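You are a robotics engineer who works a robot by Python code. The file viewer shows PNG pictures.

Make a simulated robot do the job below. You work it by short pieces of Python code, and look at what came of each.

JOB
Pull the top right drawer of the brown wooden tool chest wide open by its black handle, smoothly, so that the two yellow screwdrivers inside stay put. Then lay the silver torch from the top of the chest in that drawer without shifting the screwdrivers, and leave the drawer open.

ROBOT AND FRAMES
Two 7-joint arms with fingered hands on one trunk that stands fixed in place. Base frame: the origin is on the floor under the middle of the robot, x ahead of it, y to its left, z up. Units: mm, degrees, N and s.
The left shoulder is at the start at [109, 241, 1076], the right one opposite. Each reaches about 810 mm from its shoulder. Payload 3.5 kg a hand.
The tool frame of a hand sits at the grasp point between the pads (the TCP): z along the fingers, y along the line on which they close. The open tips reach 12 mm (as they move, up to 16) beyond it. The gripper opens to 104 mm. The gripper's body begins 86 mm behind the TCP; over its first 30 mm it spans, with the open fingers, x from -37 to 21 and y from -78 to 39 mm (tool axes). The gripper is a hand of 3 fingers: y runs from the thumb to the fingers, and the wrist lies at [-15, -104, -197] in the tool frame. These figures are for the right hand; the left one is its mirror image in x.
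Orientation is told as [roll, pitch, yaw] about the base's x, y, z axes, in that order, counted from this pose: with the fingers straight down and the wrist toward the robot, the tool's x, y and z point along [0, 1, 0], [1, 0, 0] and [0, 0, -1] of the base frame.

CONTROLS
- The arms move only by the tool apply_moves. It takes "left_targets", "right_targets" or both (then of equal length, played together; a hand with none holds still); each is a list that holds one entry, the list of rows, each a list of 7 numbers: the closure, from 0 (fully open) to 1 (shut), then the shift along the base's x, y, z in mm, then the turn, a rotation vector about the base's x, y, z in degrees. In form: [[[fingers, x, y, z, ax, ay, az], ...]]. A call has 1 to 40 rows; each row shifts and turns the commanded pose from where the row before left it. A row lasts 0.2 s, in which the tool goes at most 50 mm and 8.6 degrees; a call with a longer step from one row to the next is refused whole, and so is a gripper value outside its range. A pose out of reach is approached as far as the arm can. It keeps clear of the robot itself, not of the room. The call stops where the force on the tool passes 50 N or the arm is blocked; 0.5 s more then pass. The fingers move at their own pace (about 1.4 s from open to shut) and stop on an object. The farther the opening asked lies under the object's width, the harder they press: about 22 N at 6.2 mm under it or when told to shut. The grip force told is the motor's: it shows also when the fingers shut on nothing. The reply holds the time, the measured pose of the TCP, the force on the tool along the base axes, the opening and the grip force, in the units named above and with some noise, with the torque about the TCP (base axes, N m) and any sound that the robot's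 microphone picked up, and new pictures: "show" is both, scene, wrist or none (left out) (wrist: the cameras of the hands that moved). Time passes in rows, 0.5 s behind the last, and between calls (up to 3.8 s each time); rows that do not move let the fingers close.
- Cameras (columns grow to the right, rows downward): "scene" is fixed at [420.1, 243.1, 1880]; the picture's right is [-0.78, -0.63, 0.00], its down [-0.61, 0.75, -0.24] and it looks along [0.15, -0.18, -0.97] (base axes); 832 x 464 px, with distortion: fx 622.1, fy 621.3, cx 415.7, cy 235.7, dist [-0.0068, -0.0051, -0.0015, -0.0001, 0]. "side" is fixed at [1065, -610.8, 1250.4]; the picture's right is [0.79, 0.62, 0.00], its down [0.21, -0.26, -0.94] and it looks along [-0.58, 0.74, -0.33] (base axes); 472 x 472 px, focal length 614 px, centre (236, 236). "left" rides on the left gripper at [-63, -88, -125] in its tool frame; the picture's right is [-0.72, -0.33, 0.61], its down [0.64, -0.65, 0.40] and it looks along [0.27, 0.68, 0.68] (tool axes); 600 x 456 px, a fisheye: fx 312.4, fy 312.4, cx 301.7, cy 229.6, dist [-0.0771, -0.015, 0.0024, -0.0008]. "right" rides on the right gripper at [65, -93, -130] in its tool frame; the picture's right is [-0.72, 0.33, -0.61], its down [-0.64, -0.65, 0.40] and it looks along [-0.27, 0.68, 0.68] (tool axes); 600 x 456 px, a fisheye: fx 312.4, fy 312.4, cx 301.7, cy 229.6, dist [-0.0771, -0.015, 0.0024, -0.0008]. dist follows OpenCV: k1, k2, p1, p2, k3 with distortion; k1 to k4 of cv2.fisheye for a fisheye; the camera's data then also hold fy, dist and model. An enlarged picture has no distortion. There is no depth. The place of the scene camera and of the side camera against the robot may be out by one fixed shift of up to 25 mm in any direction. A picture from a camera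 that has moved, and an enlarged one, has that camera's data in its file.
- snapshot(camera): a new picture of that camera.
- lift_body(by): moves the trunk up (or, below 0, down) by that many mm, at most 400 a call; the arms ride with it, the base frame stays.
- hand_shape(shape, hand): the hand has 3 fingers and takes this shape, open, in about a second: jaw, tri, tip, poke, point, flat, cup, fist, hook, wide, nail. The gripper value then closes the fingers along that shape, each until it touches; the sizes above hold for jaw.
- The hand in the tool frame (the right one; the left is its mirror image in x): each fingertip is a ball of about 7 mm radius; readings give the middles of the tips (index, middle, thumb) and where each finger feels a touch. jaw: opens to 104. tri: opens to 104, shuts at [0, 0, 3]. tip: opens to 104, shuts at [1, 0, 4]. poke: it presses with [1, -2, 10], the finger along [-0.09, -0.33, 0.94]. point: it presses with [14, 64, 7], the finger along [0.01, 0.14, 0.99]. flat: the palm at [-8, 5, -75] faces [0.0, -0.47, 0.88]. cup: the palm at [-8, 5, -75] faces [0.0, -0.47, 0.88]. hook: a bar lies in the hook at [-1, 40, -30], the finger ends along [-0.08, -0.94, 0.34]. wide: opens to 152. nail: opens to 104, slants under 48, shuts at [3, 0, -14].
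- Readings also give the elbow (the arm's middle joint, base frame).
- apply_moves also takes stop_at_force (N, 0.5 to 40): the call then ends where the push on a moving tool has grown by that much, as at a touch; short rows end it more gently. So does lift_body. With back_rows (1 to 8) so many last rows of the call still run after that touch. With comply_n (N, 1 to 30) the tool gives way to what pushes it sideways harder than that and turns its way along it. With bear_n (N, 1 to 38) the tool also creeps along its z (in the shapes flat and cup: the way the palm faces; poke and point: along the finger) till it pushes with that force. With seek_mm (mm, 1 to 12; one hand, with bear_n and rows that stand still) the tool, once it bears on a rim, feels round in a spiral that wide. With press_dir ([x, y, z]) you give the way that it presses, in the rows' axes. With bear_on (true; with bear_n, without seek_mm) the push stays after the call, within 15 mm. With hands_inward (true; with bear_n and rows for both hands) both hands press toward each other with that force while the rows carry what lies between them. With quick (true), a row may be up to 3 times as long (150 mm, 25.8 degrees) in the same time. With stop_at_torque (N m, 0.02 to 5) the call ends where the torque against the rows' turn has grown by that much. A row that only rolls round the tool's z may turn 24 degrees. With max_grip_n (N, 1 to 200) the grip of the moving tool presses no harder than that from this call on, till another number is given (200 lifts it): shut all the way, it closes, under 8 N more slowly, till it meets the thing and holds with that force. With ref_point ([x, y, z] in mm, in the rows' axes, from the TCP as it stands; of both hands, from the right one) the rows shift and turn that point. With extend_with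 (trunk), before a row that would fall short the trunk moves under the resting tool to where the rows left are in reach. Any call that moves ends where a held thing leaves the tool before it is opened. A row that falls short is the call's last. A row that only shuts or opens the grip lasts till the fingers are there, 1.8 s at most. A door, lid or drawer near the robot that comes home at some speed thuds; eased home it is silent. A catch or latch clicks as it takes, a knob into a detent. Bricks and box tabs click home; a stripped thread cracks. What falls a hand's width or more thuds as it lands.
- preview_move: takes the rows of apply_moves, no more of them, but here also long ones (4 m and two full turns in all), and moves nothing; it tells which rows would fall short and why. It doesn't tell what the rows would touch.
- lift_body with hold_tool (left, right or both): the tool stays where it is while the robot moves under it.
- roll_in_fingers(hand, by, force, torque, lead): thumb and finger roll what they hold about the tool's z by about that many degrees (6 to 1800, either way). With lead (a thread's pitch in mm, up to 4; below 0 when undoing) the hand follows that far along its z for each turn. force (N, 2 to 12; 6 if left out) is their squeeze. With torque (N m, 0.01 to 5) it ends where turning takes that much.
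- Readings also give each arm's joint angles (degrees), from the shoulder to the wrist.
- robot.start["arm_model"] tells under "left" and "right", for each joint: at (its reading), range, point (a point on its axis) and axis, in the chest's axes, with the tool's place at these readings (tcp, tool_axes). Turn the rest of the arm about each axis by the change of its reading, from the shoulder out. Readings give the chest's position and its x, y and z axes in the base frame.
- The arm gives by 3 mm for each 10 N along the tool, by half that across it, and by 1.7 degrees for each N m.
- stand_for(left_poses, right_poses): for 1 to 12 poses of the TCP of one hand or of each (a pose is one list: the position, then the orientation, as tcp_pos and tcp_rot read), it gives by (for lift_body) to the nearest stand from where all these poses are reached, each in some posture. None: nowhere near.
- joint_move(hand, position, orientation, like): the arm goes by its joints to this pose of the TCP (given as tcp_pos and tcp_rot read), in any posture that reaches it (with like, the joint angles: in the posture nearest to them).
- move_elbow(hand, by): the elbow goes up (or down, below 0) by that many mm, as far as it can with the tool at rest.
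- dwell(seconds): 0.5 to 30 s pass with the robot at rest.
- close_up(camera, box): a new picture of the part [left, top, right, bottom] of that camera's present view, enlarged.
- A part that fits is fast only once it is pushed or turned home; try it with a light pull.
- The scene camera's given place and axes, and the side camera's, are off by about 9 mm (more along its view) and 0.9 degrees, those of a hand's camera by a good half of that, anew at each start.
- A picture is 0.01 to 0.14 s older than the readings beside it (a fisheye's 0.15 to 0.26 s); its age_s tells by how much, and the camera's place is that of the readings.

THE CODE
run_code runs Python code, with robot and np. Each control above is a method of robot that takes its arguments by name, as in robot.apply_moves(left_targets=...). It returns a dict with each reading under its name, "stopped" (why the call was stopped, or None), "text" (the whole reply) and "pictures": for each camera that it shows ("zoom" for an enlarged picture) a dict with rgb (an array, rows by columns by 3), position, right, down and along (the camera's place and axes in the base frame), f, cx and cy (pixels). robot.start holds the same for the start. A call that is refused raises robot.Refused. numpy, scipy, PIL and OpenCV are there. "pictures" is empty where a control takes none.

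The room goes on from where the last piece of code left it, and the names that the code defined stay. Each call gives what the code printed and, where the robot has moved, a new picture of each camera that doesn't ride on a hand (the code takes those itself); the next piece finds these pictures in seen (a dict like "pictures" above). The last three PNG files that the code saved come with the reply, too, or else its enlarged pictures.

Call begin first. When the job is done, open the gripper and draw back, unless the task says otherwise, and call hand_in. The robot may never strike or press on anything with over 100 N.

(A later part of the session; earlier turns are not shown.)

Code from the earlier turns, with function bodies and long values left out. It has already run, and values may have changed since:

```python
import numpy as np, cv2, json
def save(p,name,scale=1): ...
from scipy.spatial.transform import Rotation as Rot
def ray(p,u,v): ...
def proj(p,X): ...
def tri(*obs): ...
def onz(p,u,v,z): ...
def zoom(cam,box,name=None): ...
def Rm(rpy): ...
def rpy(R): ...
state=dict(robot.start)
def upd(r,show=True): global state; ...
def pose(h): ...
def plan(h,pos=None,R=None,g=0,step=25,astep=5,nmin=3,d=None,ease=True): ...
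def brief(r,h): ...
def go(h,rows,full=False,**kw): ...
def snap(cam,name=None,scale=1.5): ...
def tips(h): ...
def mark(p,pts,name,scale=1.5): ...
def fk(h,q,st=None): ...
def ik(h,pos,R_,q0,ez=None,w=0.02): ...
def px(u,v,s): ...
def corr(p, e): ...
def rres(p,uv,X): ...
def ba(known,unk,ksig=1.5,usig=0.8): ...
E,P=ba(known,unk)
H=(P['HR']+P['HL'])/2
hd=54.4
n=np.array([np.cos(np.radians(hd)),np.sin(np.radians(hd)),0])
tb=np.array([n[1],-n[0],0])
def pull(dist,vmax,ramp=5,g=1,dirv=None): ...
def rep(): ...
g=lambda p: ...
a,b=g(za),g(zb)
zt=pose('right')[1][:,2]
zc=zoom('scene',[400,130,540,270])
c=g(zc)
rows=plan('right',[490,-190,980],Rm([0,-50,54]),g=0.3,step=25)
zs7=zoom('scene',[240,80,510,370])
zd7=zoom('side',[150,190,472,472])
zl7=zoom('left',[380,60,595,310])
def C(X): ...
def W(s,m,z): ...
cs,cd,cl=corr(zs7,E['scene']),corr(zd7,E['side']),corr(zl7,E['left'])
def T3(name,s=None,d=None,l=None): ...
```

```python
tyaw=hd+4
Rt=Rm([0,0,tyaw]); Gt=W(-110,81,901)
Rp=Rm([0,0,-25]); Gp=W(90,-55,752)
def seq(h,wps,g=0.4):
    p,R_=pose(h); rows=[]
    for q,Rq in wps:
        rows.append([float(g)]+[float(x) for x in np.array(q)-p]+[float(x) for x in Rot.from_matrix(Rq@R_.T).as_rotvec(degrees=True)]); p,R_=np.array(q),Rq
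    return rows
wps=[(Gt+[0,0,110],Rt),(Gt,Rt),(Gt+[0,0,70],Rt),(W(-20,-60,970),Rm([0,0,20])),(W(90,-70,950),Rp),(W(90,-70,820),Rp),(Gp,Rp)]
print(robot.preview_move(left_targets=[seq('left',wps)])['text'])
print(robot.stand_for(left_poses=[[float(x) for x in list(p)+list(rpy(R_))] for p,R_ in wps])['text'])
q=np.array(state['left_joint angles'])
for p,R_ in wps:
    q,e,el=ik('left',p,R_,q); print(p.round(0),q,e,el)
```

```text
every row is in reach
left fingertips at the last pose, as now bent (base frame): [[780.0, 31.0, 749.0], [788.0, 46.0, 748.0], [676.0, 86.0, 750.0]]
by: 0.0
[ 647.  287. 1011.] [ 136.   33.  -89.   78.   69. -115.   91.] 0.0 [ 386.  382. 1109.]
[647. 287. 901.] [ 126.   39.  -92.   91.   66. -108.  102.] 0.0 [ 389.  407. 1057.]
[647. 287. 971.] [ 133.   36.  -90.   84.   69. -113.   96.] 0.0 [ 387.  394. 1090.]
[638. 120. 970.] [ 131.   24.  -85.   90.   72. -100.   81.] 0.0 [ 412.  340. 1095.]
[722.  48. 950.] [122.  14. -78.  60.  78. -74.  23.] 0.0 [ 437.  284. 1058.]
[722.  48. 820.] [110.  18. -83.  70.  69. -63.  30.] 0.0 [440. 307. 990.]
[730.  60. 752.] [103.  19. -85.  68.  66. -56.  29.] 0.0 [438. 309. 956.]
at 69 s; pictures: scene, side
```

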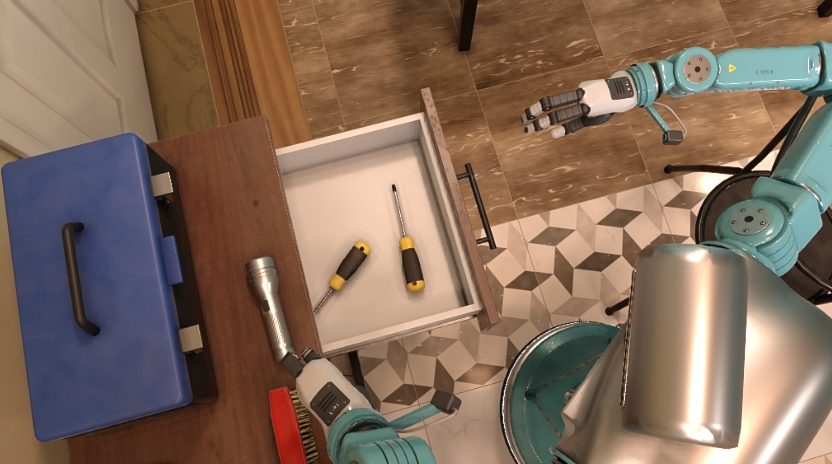

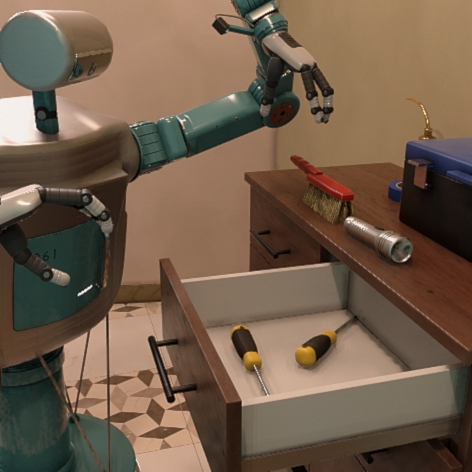

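```python
r=go('left',plan('left',W(-110,60,1030),Rt,g=0.4,step=20,astep=4),stop_at_force=8)
r=go('left',plan('left',Gt+[0,0,55],Rt,g=0.4,step=12),stop_at_force=6)
upd(robot.dwell(seconds=0.5),False)
TL=tips('left'); print([C(t) for t in TL])
zd8=zoom('side',[300,140,440,280]); mark(corr(zd8,E['side']),TL,'a.png',2)
zs8=zoom('scene',[210,240,340,390]); mark(corr(zs8,E['scene']),TL,'b.png',2)
L8=snap('left'); mark(L8,TL+[Gt],'c.png',2)
```

```text
stopped: None | t 76.7 | pos [634.3, 270.2, 1028.7] rot [0.2, 0.1, 58.5] F [-0.1, -0.2, -0.2] T [0.0, 0.02, -0.01] w 63.0 gf 0.1 
  q [146.6, 30.7, -103.0, 78.2, 81.5, -109.5, 94.8] elbow [366.9, 368.7, 1154.1]
   left joints allow a turn about the tool's z of [150.0, -40.0]
stopped: None | t 80.4 | pos [647.4, 288.8, 959.2] rot [-0.2, -0.1, 58.6] F [0.3, -0.3, 0.1] T [-0.03, 0.01, -0.04] w 63.0 gf 0.0 
  q [140.8, 35.4, -106.0, 85.3, 77.7, -103.1, 100.1] elbow [369.7, 390.1, 1123.0]
   left joints allow a turn about the tool's z of [160.0, -60.0]
[array([-106.9,  120.6,  955.5]), array([-123.8,  119.8,  955.3]), array([-107.2,   43. ,  955.9])]
None (472, 472, 3) {'position': array([1065. , -610.8, 1250.4]), 'right': array([0.7852, 0.6192, 0.    ]), 'down': array([ 0.207 , -0.2625, -0.9425]), 'along': array([-0.5836,  0.7401, -0.3343]), 'f': 2071.7, 'cx': -215.8, 'cy': 323.7, 'age_s': 0.061}
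None (461, 832, 3) {'position': array([ 420.1,  243.1, 1880. ]), 'right': array([-0.7756, -0.6312,  0.    ]), 'down': array([-0.6133,  0.7537, -0.2362]), 'along': array([ 0.1491, -0.1832, -0.9717]), 'f': 1902.8, 'cx': 846.9, 'cy': -13.2, 'age_s': 0.061}
at 81 s; pictures: scene, side, a.png, b.png, c.png
```

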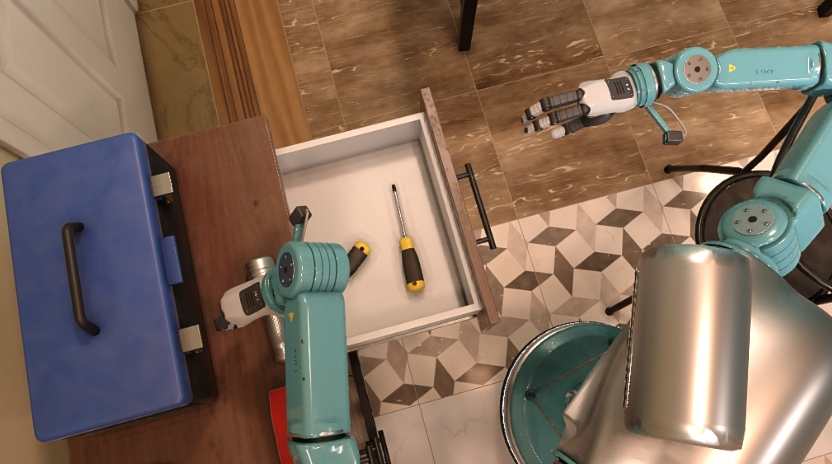

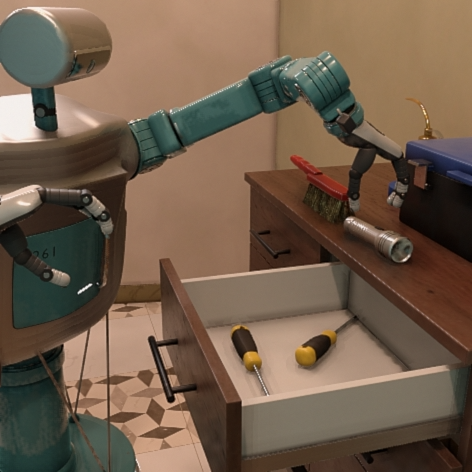

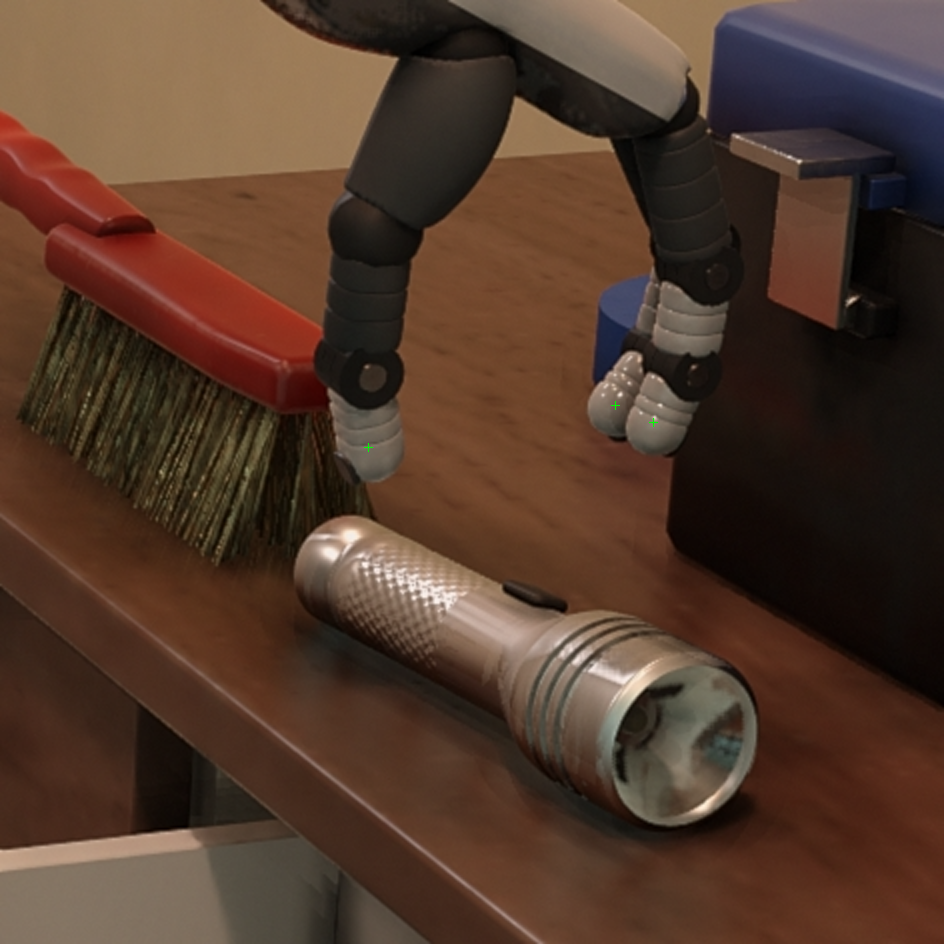

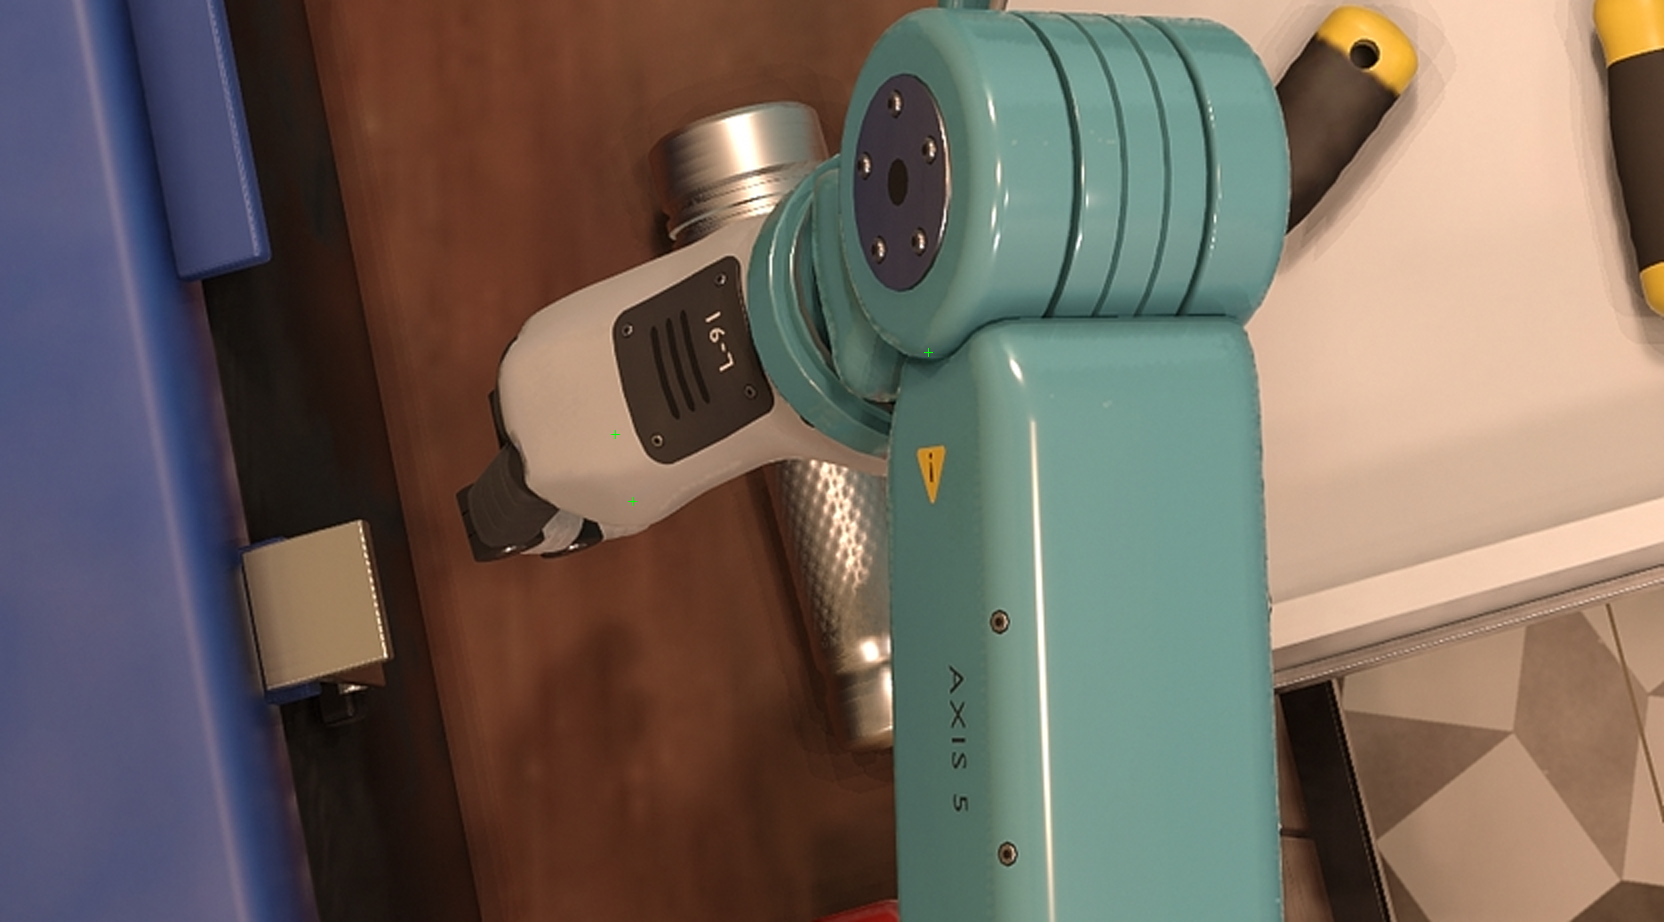

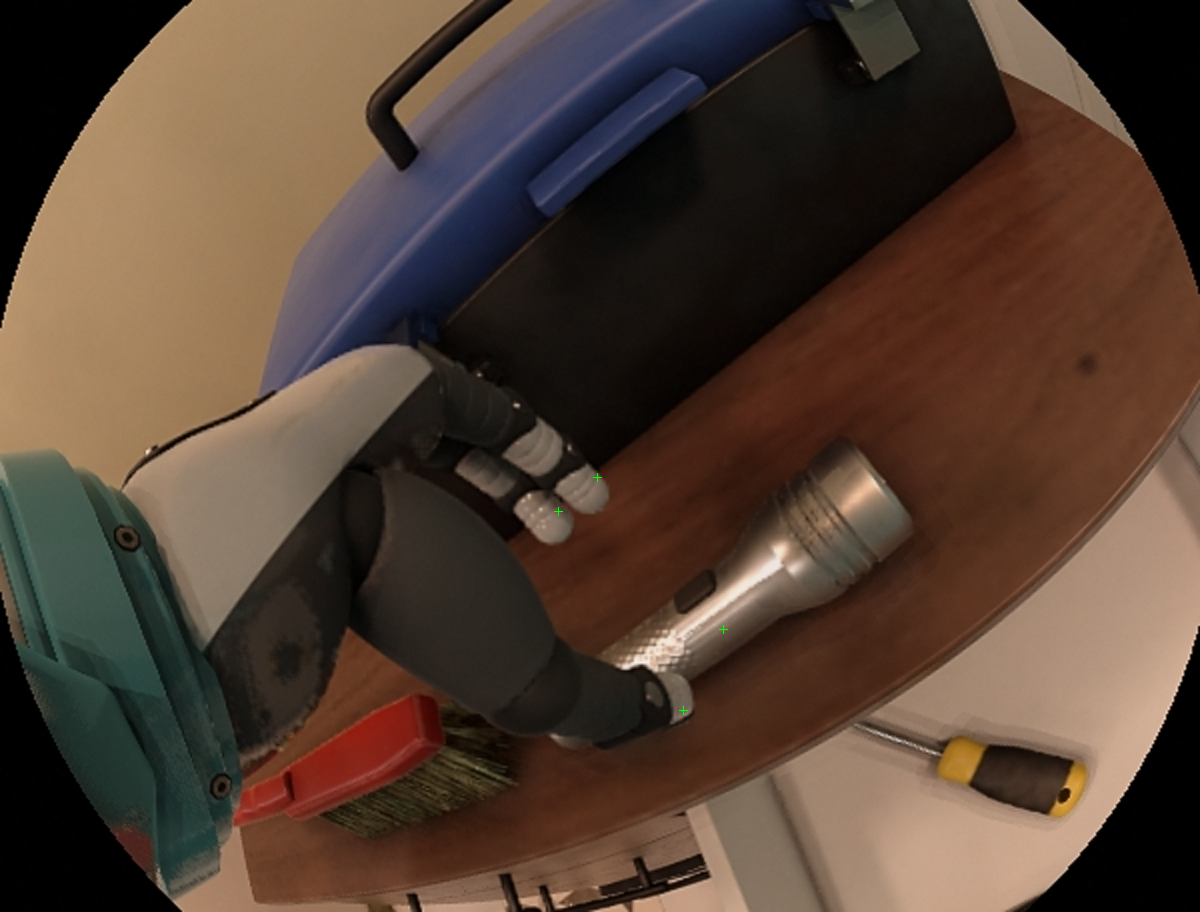

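```python
Gt=W(-116,80.5,901.5)
r=go('left',plan('left',Gt+[0,0,25],Rt,g=0.42,step=10),stop_at_force=5)
r=go('left',plan('left',Gt,Rt,g=0.42,step=6),stop_at_force=4)
upd(robot.dwell(seconds=0.5),False)
TL=tips('left'); print([C(t) for t in TL])
ax=[W(-26,86.3,903.5)+(W(-185,75.3,896)-W(-26,86.3,903.5))*k for k in np.linspace(0,1,6)]
zd9=zoom('side',[320,180,430,290]); mark(corr(zd9,E['side']),TL+ax,'a.png',2)
L9=snap('left'); save(L9,'b.png',2)
mark(cs,ax,'c.png',2)
```

```text
stopped: None | t 82.9 | pos [642.6, 288.6, 924.5] rot [-0.2, -0.1, 58.6] F [-0.5, -0.4, -0.3] T [0.01, -0.03, 0.0] w 60.8 gf 0.0 
  q [140.1, 37.2, -108.8, 90.2, 77.4, -100.5, 104.3] elbow [372.5, 401.2, 1112.5]
   left joints allow a turn about the tool's z of [160.0, -70.0]
stopped: None | t 84.5 | pos [641.0, 290.8, 902.1] rot [0.3, -0.2, 58.0] F [-0.4, -0.4, -0.8] T [-0.02, -0.03, 0.03] w 60.8 gf 0.1 
  q [138.0, 38.3, -109.4, 92.5, 75.6, -99.2, 105.8] elbow [375.5, 404.8, 1100.1]
   left joints allow a turn about the tool's z of [170.0, -70.0]
[array([-113.4,  118. ,  898.3]), array([-130.1,  116.1,  898.1]), array([-114.6,   42.7,  899.3])]
None (472, 472, 3) {'position': array([1065. , -610.8, 1250.4]), 'right': array([0.7852, 0.6192, 0.    ]), 'down': array([ 0.207 , -0.2625, -0.9425]), 'along': array([-0.5836,  0.7401, -0.3343]), 'f': 2636.6, 'cx': -360.4, 'cy': 240.3, 'age_s': 0.109}
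at 85 s; pictures: scene, side, a.png, b.png, c.png
```

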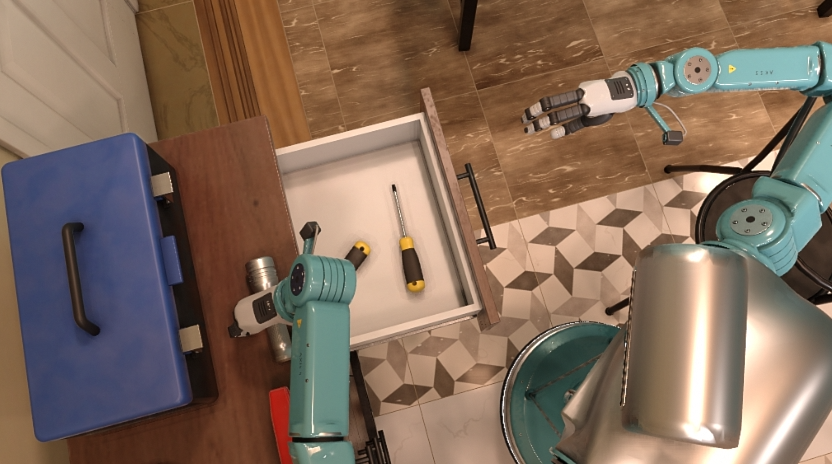

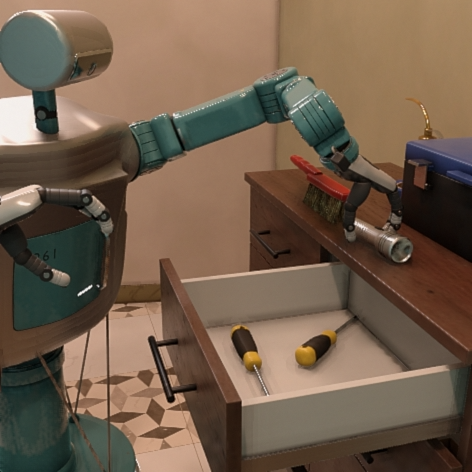

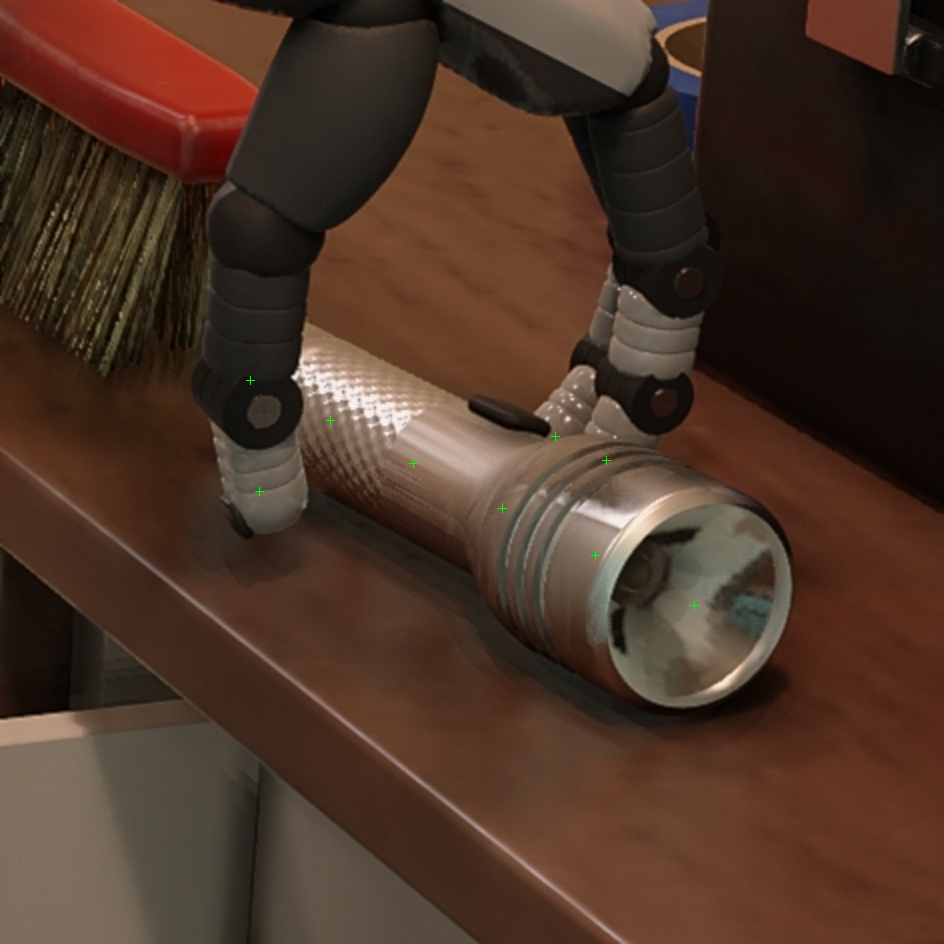

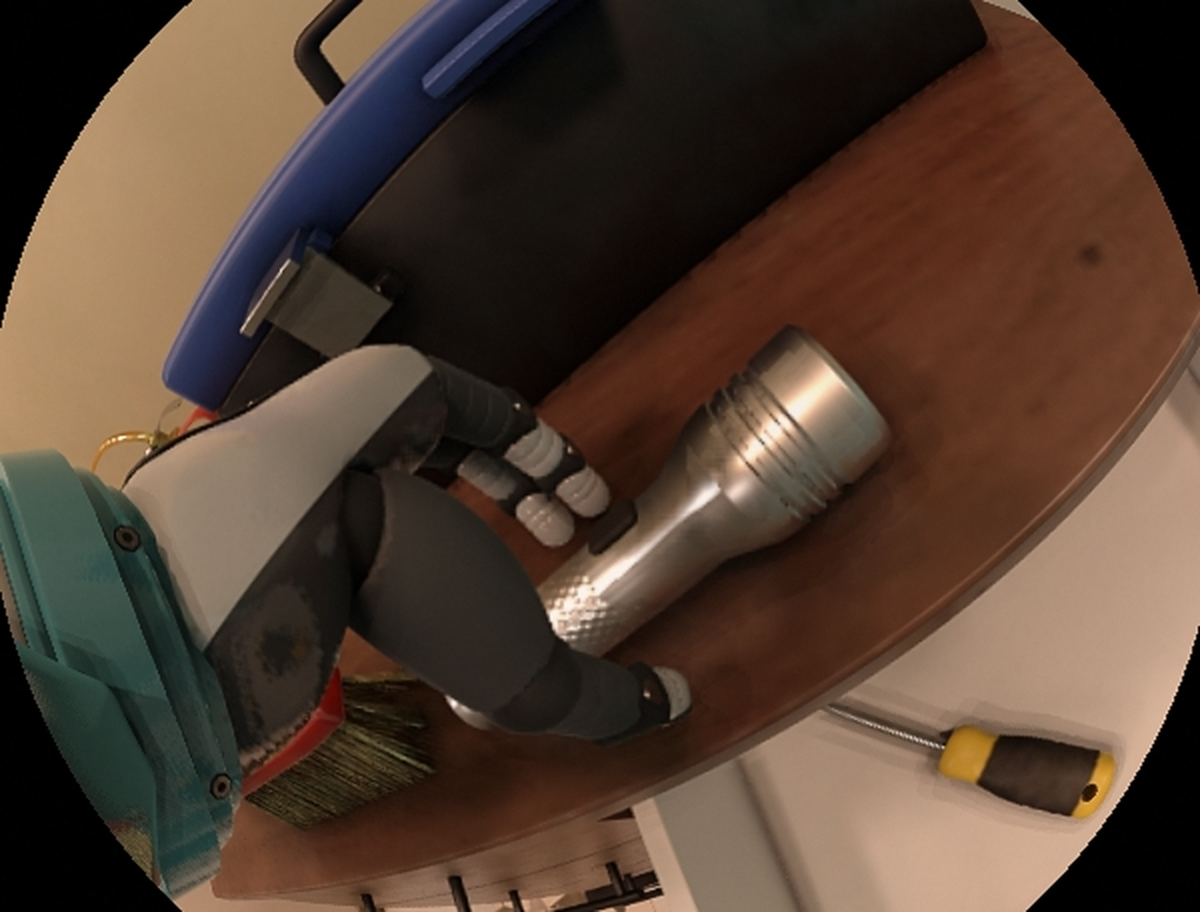

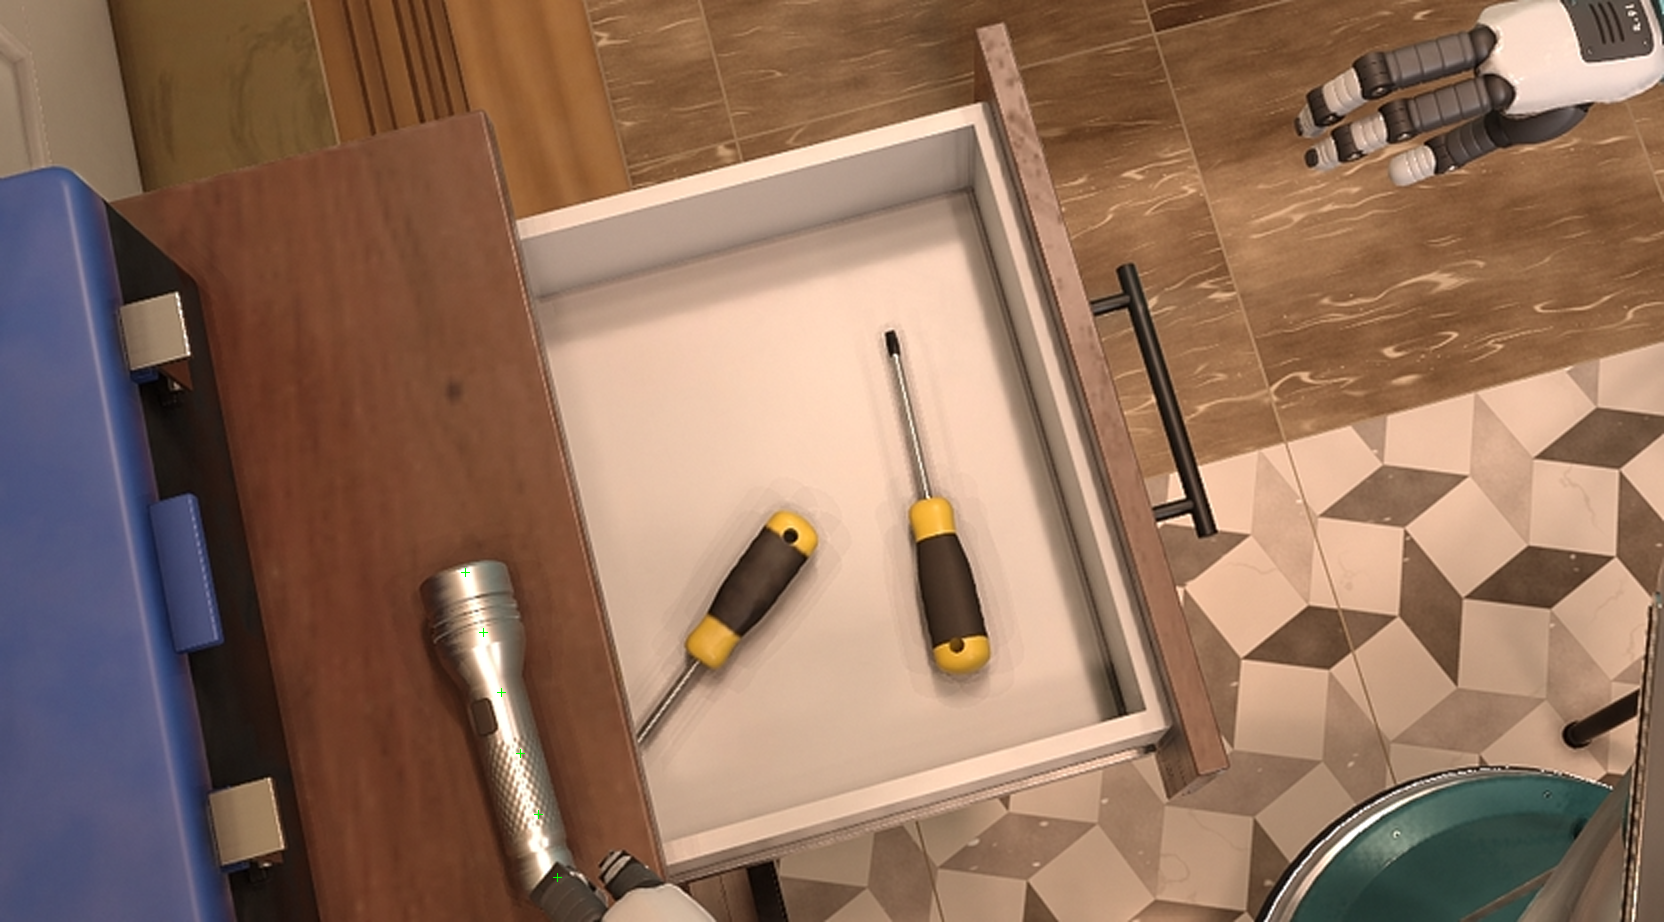

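```python
rows=[[0.45,0,0,-0.7,0,0,0],[0.5,0,0,-0.7,0,0,0]]+[[g_,0,0,0,0,0,0] for g_ in (0.55,0.6,0.64,0.67,0.70,0.73,0.77,0.82,0.9,1,1,1)]
r=go('left',rows); print(r['left_fingertips'],r.get('left_touch'))
p_grasp,R_grasp=pose('left')
zd9=zoom('side',[320,180,430,290]); save(zd9,'a.png',2)
r=go('left',plan('left',d=[0,0,20],g=1,step=4)+[[1,0,0,0,0,0,0]]*4); print(r['left_fingertips'],r.get('left_touch'))
zd10=zoom('side',[320,180,430,290]); save(zd10,'b.png',2)
L10=snap('left'); save(L10,'c.png',2)
```

```text
stopped: None | t 88.8 | pos [640.5, 292.4, 899.4] rot [0.3, -0.2, 58.0] F [-0.2, 0.8, -0.7] T [0.01, 0.0, 0.04] w 26.3 gf 22.1 
  q [137.9, 38.5, -109.4, 92.8, 75.5, -99.1, 105.9] elbow [373.6, 404.4, 1100.6]
   left_mean force [-0.02, 0.18, -0.12]
   left_touch [[-5.8, 15.3, 2.6], [11.4, 16.0, 0.8], [0.1, -14.6, 1.4]]
   right_mean force [-0.1, 0.06, -0.06]
   left joints allow a turn about the tool's z of [170.0, -70.0]
[[-5.8, 18.5, 3.0], [10.9, 19.5, 3.8], [-0.4, -19.2, 1.3]] [[-5.8, 15.3, 2.6], [11.4, 16.0, 0.8], [0.1, -14.6, 1.4]]
None (472, 472, 3) {'position': array([1065. , -610.8, 1250.4]), 'right': array([0.7852, 0.6192, 0.    ]), 'down': array([ 0.207 , -0.2625, -0.9425]), 'along': array([-0.5836,  0.7401, -0.3343]), 'f': 2636.6, 'cx': -360.4, 'cy': 240.3, 'age_s': 0.056}
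stopped: None | t 91.3 | pos [640.4, 292.1, 919.3] rot [0.3, -0.2, 58.0] F [-0.1, -0.4, -2.8] T [0.06, 0.02, -0.02] w 25.9 gf 22.3 
  q [139.3, 37.9, -108.2, 91.1, 76.5, -100.8, 103.9] elbow [372.2, 405.0, 1105.9]
   left_mean force [0.0, 0.1, -2.25]
   left_touch [[-6.2, 14.6, 2.1], [10.9, 15.3, 2.5], [0.1, -14.1, 2.0]]
   right_mean force [-0.1, -0.1, -0.04]
   left joints allow a turn about the tool's z of [170.0, -70.0]
[[-5.8, 18.5, 3.0], [10.6, 18.9, 2.1], [-0.4, -19.2, 1.3]] [[-6.2, 14.6, 2.1], [10.9, 15.3, 2.5], [0.1, -14.1, 2.0]]
None (472, 472, 3) {'position': array([1065. , -610.8, 1250.4]), 'right': array([0.7852, 0.6192, 0.    ]), 'down': array([ 0.207 , -0.2625, -0.9425]), 'along': array([-0.5836,  0.7401, -0.3343]), 'f': 2636.6, 'cx': -360.4, 'cy': 240.3, 'age_s': 0.088}
at 91 s; pictures: scene, side, a.png, b.png, c.png
```

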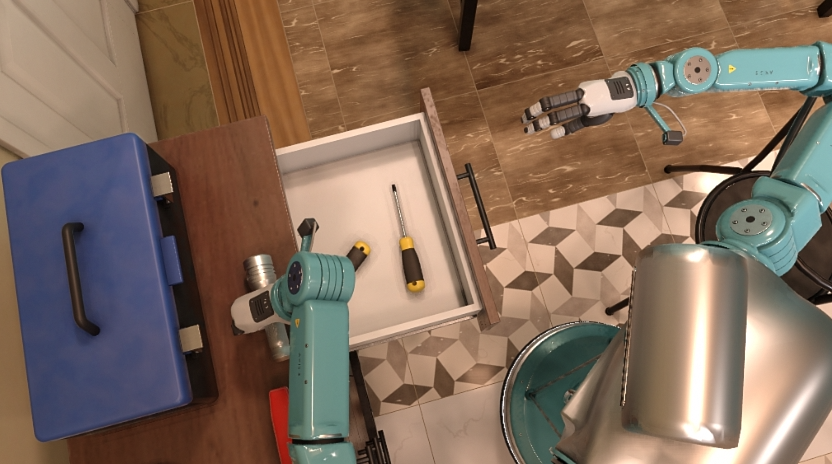

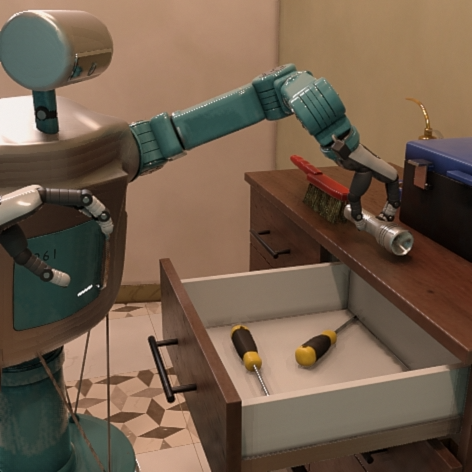

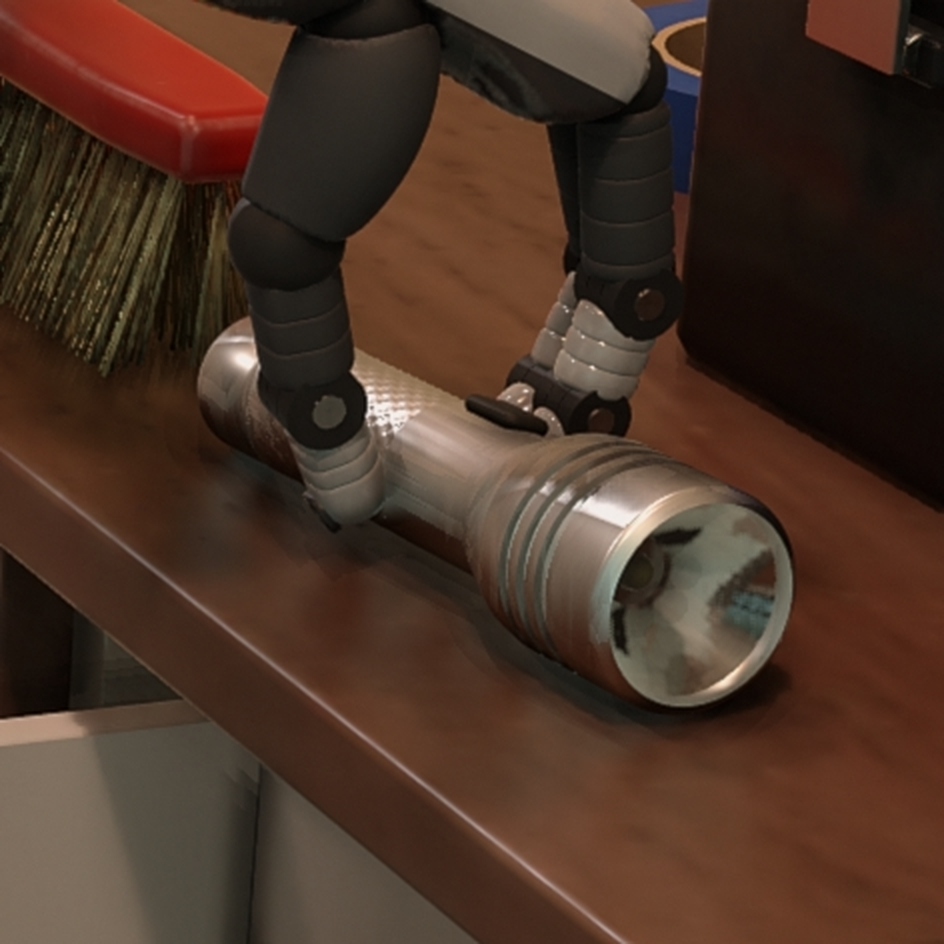

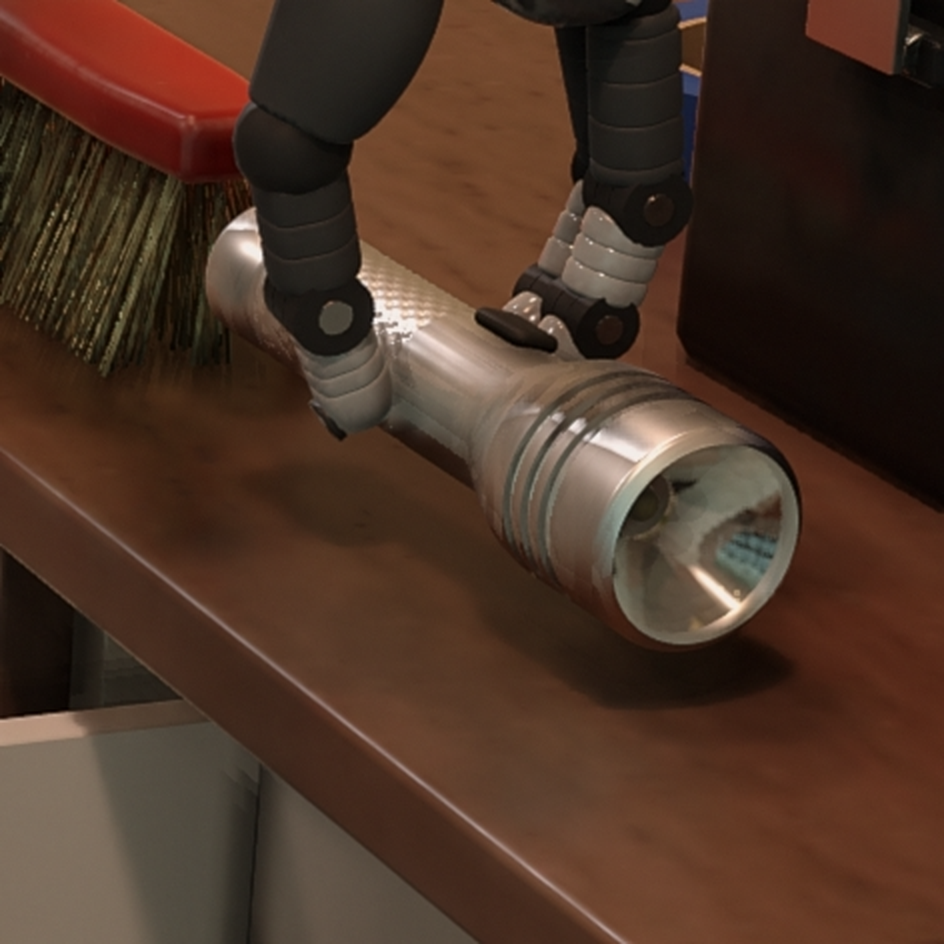

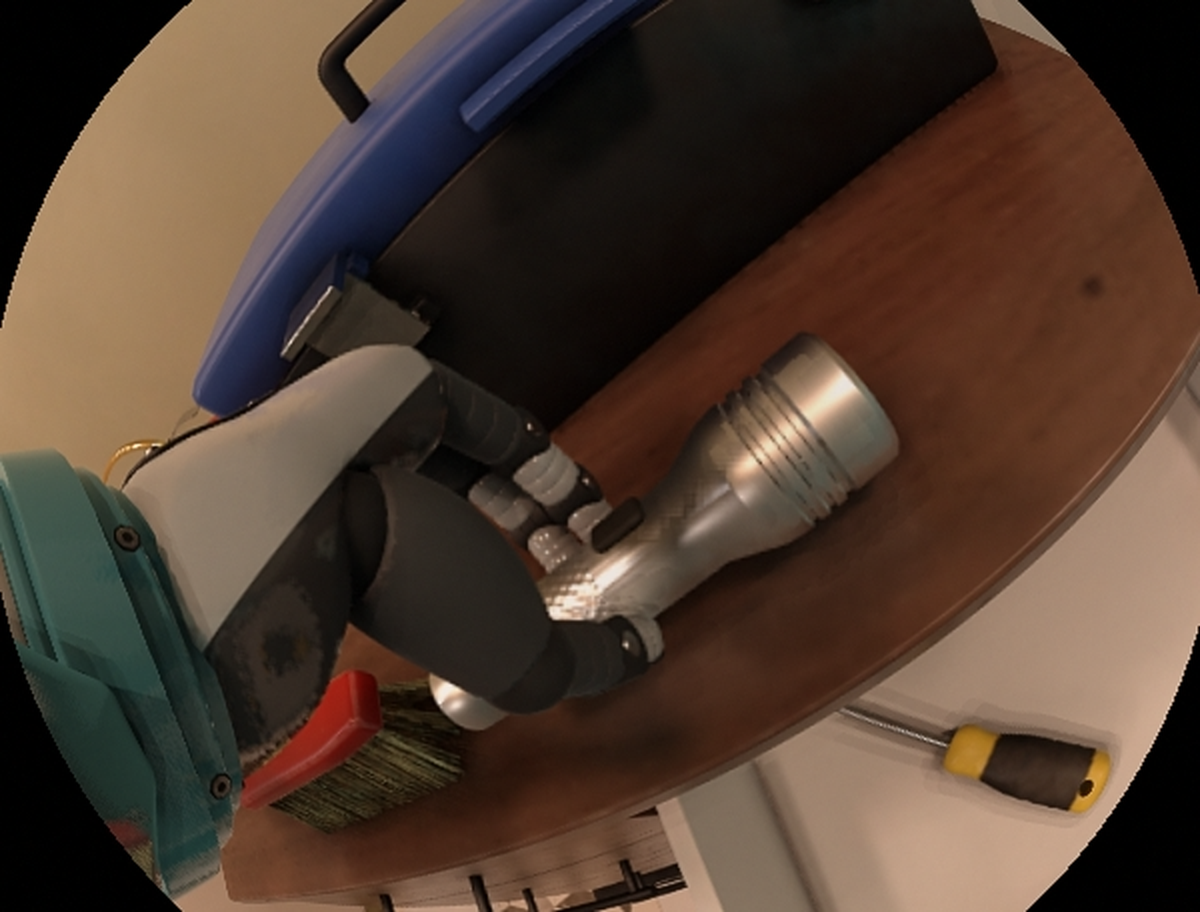

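```python
r=upd(robot.dwell(seconds=4),False); brief(r,'left'); print(r['left_fingertips'])
zd11=zoom('side',[320,180,430,290]); save(zd11,'b.png',2)
print(cv2.phaseCorrelate(g(zd10)[180:340,250:420].copy(),g(zd11)[180:340,250:420].copy()))
```

```text
stopped: None | t 95.3 | pos [640.4, 292.1, 919.2] rot [0.3, -0.2, 58.0] F [0.1, 0.9, -2.2] T [0.03, 0.04, 0.03] w 25.9 gf 22.2 
  q [139.3, 37.9, -108.2, 91.1, 76.5, -100.8, 103.9] elbow [372.2, 405.0, 1105.9]
   left_mean force [0.01, -0.02, -1.97]
   left_touch [[-5.5, 15.1, 2.1], [10.6, 14.6, 2.4], [-0.8, -13.2, 2.5]]
   right_mean force [-0.03, -0.09, -0.02]
[[-5.8, 18.5, 3.0], [10.6, 18.9, 2.1], [-0.4, -19.2, 1.3]]
None (472, 472, 3) {'position': array([1065. , -610.8, 1250.4]), 'right': array([0.7852, 0.6192, 0.    ]), 'down': array([ 0.207 , -0.2625, -0.9425]), 'along': array([-0.5836,  0.7401, -0.3343]), 'f': 2636.6, 'cx': -360.4, 'cy': 240.3, 'age_s': 0.103}
((-0.09647852240119903, 0.23160680057527827), 0.9955049557156033)
at 95 s; pictures: scene, side, b.png
```

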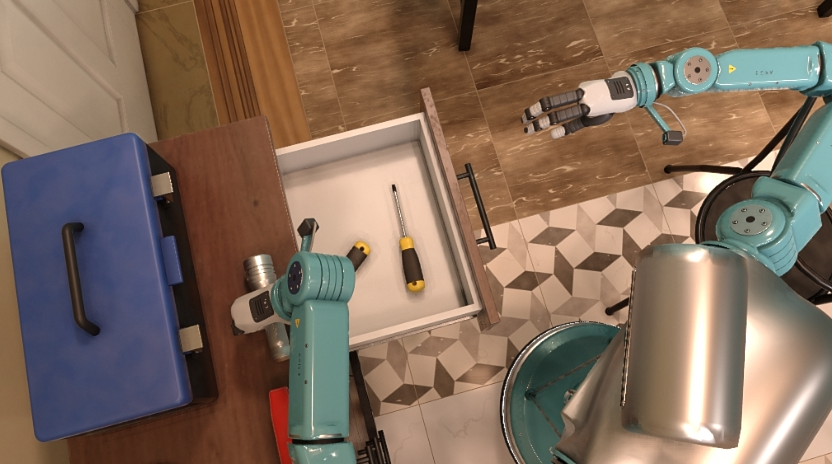

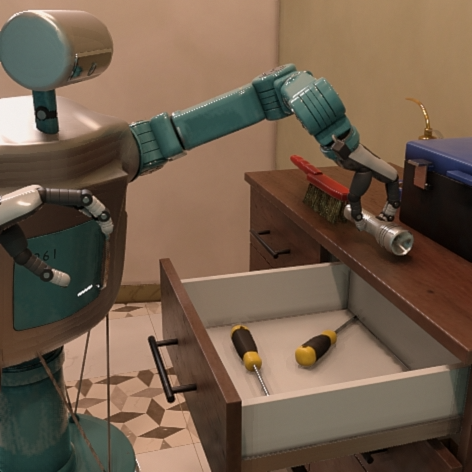

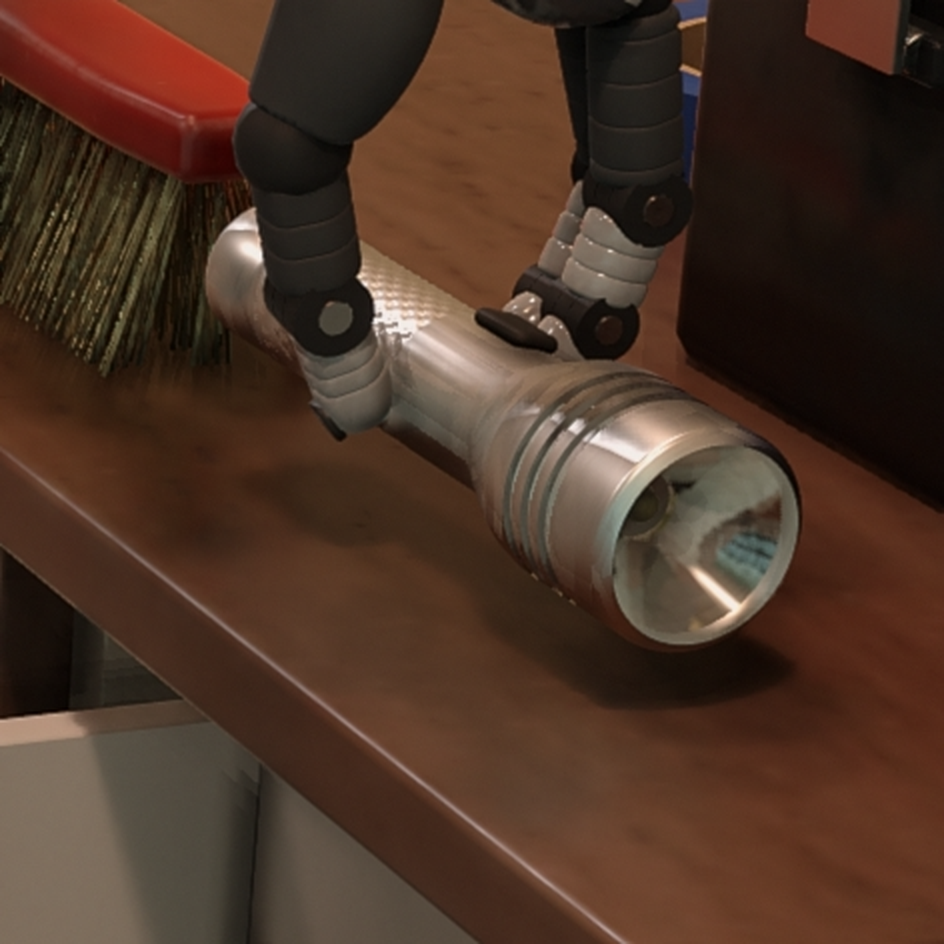

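```python
from scipy.interpolate import CubicSpline
Rp=Rm([0,0,-15])
r=go('left',plan('left',d=[0,0,25],g=1,step=6))
p0,R0_=pose('left'); y0=state['left_tcp_rot'][2]
K=np.array([list(p0)+[y0],list(W(-45,55,946))+[38],list(W(30,5,946))+[10],list(W(80,-60,940))+[-15]])
sp=CubicSpline([0,1/3,2/3,1],K,bc_type='natural')
t=np.linspace(0,1,41); Pk=sp(3*t**2-2*t**3)
rows=[[1.0]+[float(x) for x in d[:3]]+[0,0,float(d[3])] for d in np.diff(Pk,axis=0)]
pv=robot.preview_move(left_targets=[rows])['text']; print(pv)
if 'every row' in pv:
    r=go('left',rows); print(r['left_fingertips'],r.get('left_touch'),C(pose('left')[0]))
L12=snap('left'); save(L12,'c.png',2)
```

```text
stopped: None | t 97.2 | pos [641.2, 291.5, 944.9] rot [0.0, 0.0, 58.0] F [0.4, -0.8, -1.7] T [0.01, 0.08, -0.03] w 25.9 gf 22.1 
  q [140.1, 37.2, -106.9, 88.6, 77.3, -102.0, 101.6] elbow [367.1, 399.8, 1116.4]
   left_touch [[-6.2, 14.7, 1.6], [11.9, 15.7, 2.1], [-0.7, -14.4, 2.6]]
   left joints allow a turn about the tool's z of [160.0, -60.0]
every row is in reach
left fingertips at the last pose, as now bent (base frame): [[736.0, 51.0, 938.0], [741.0, 67.0, 938.0], [700.0, 67.0, 939.0]]
stopped: None | t 105.4 | pos [719.0, 61.4, 940.5] rot [0.3, 0.1, -14.7] F [0.1, 0.7, -1.8] T [0.01, -0.02, -0.03] w 25.8 gf 22.2 
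  q [128.1, 15.9, -93.0, 65.8, 82.7, -69.2, 38.2] elbow [428.3, 295.4, 1084.5]
   left_touch [[-5.7, 15.4, 1.2], [11.1, 15.5, 2.4], [0.3, -14.6, 2.0]]
   left joints allow a turn about the tool's z of [50.0, -60.0]
[[-5.8, 18.5, 3.0], [10.6, 18.9, 2.1], [-0.4, -19.2, 1.3]] [[-5.7, 15.4, 1.2], [11.1, 15.5, 2.4], [0.3, -14.6, 2.0]] [ 80.  -60.8 940.5]
at 105 s; pictures: scene, side, c.png
```

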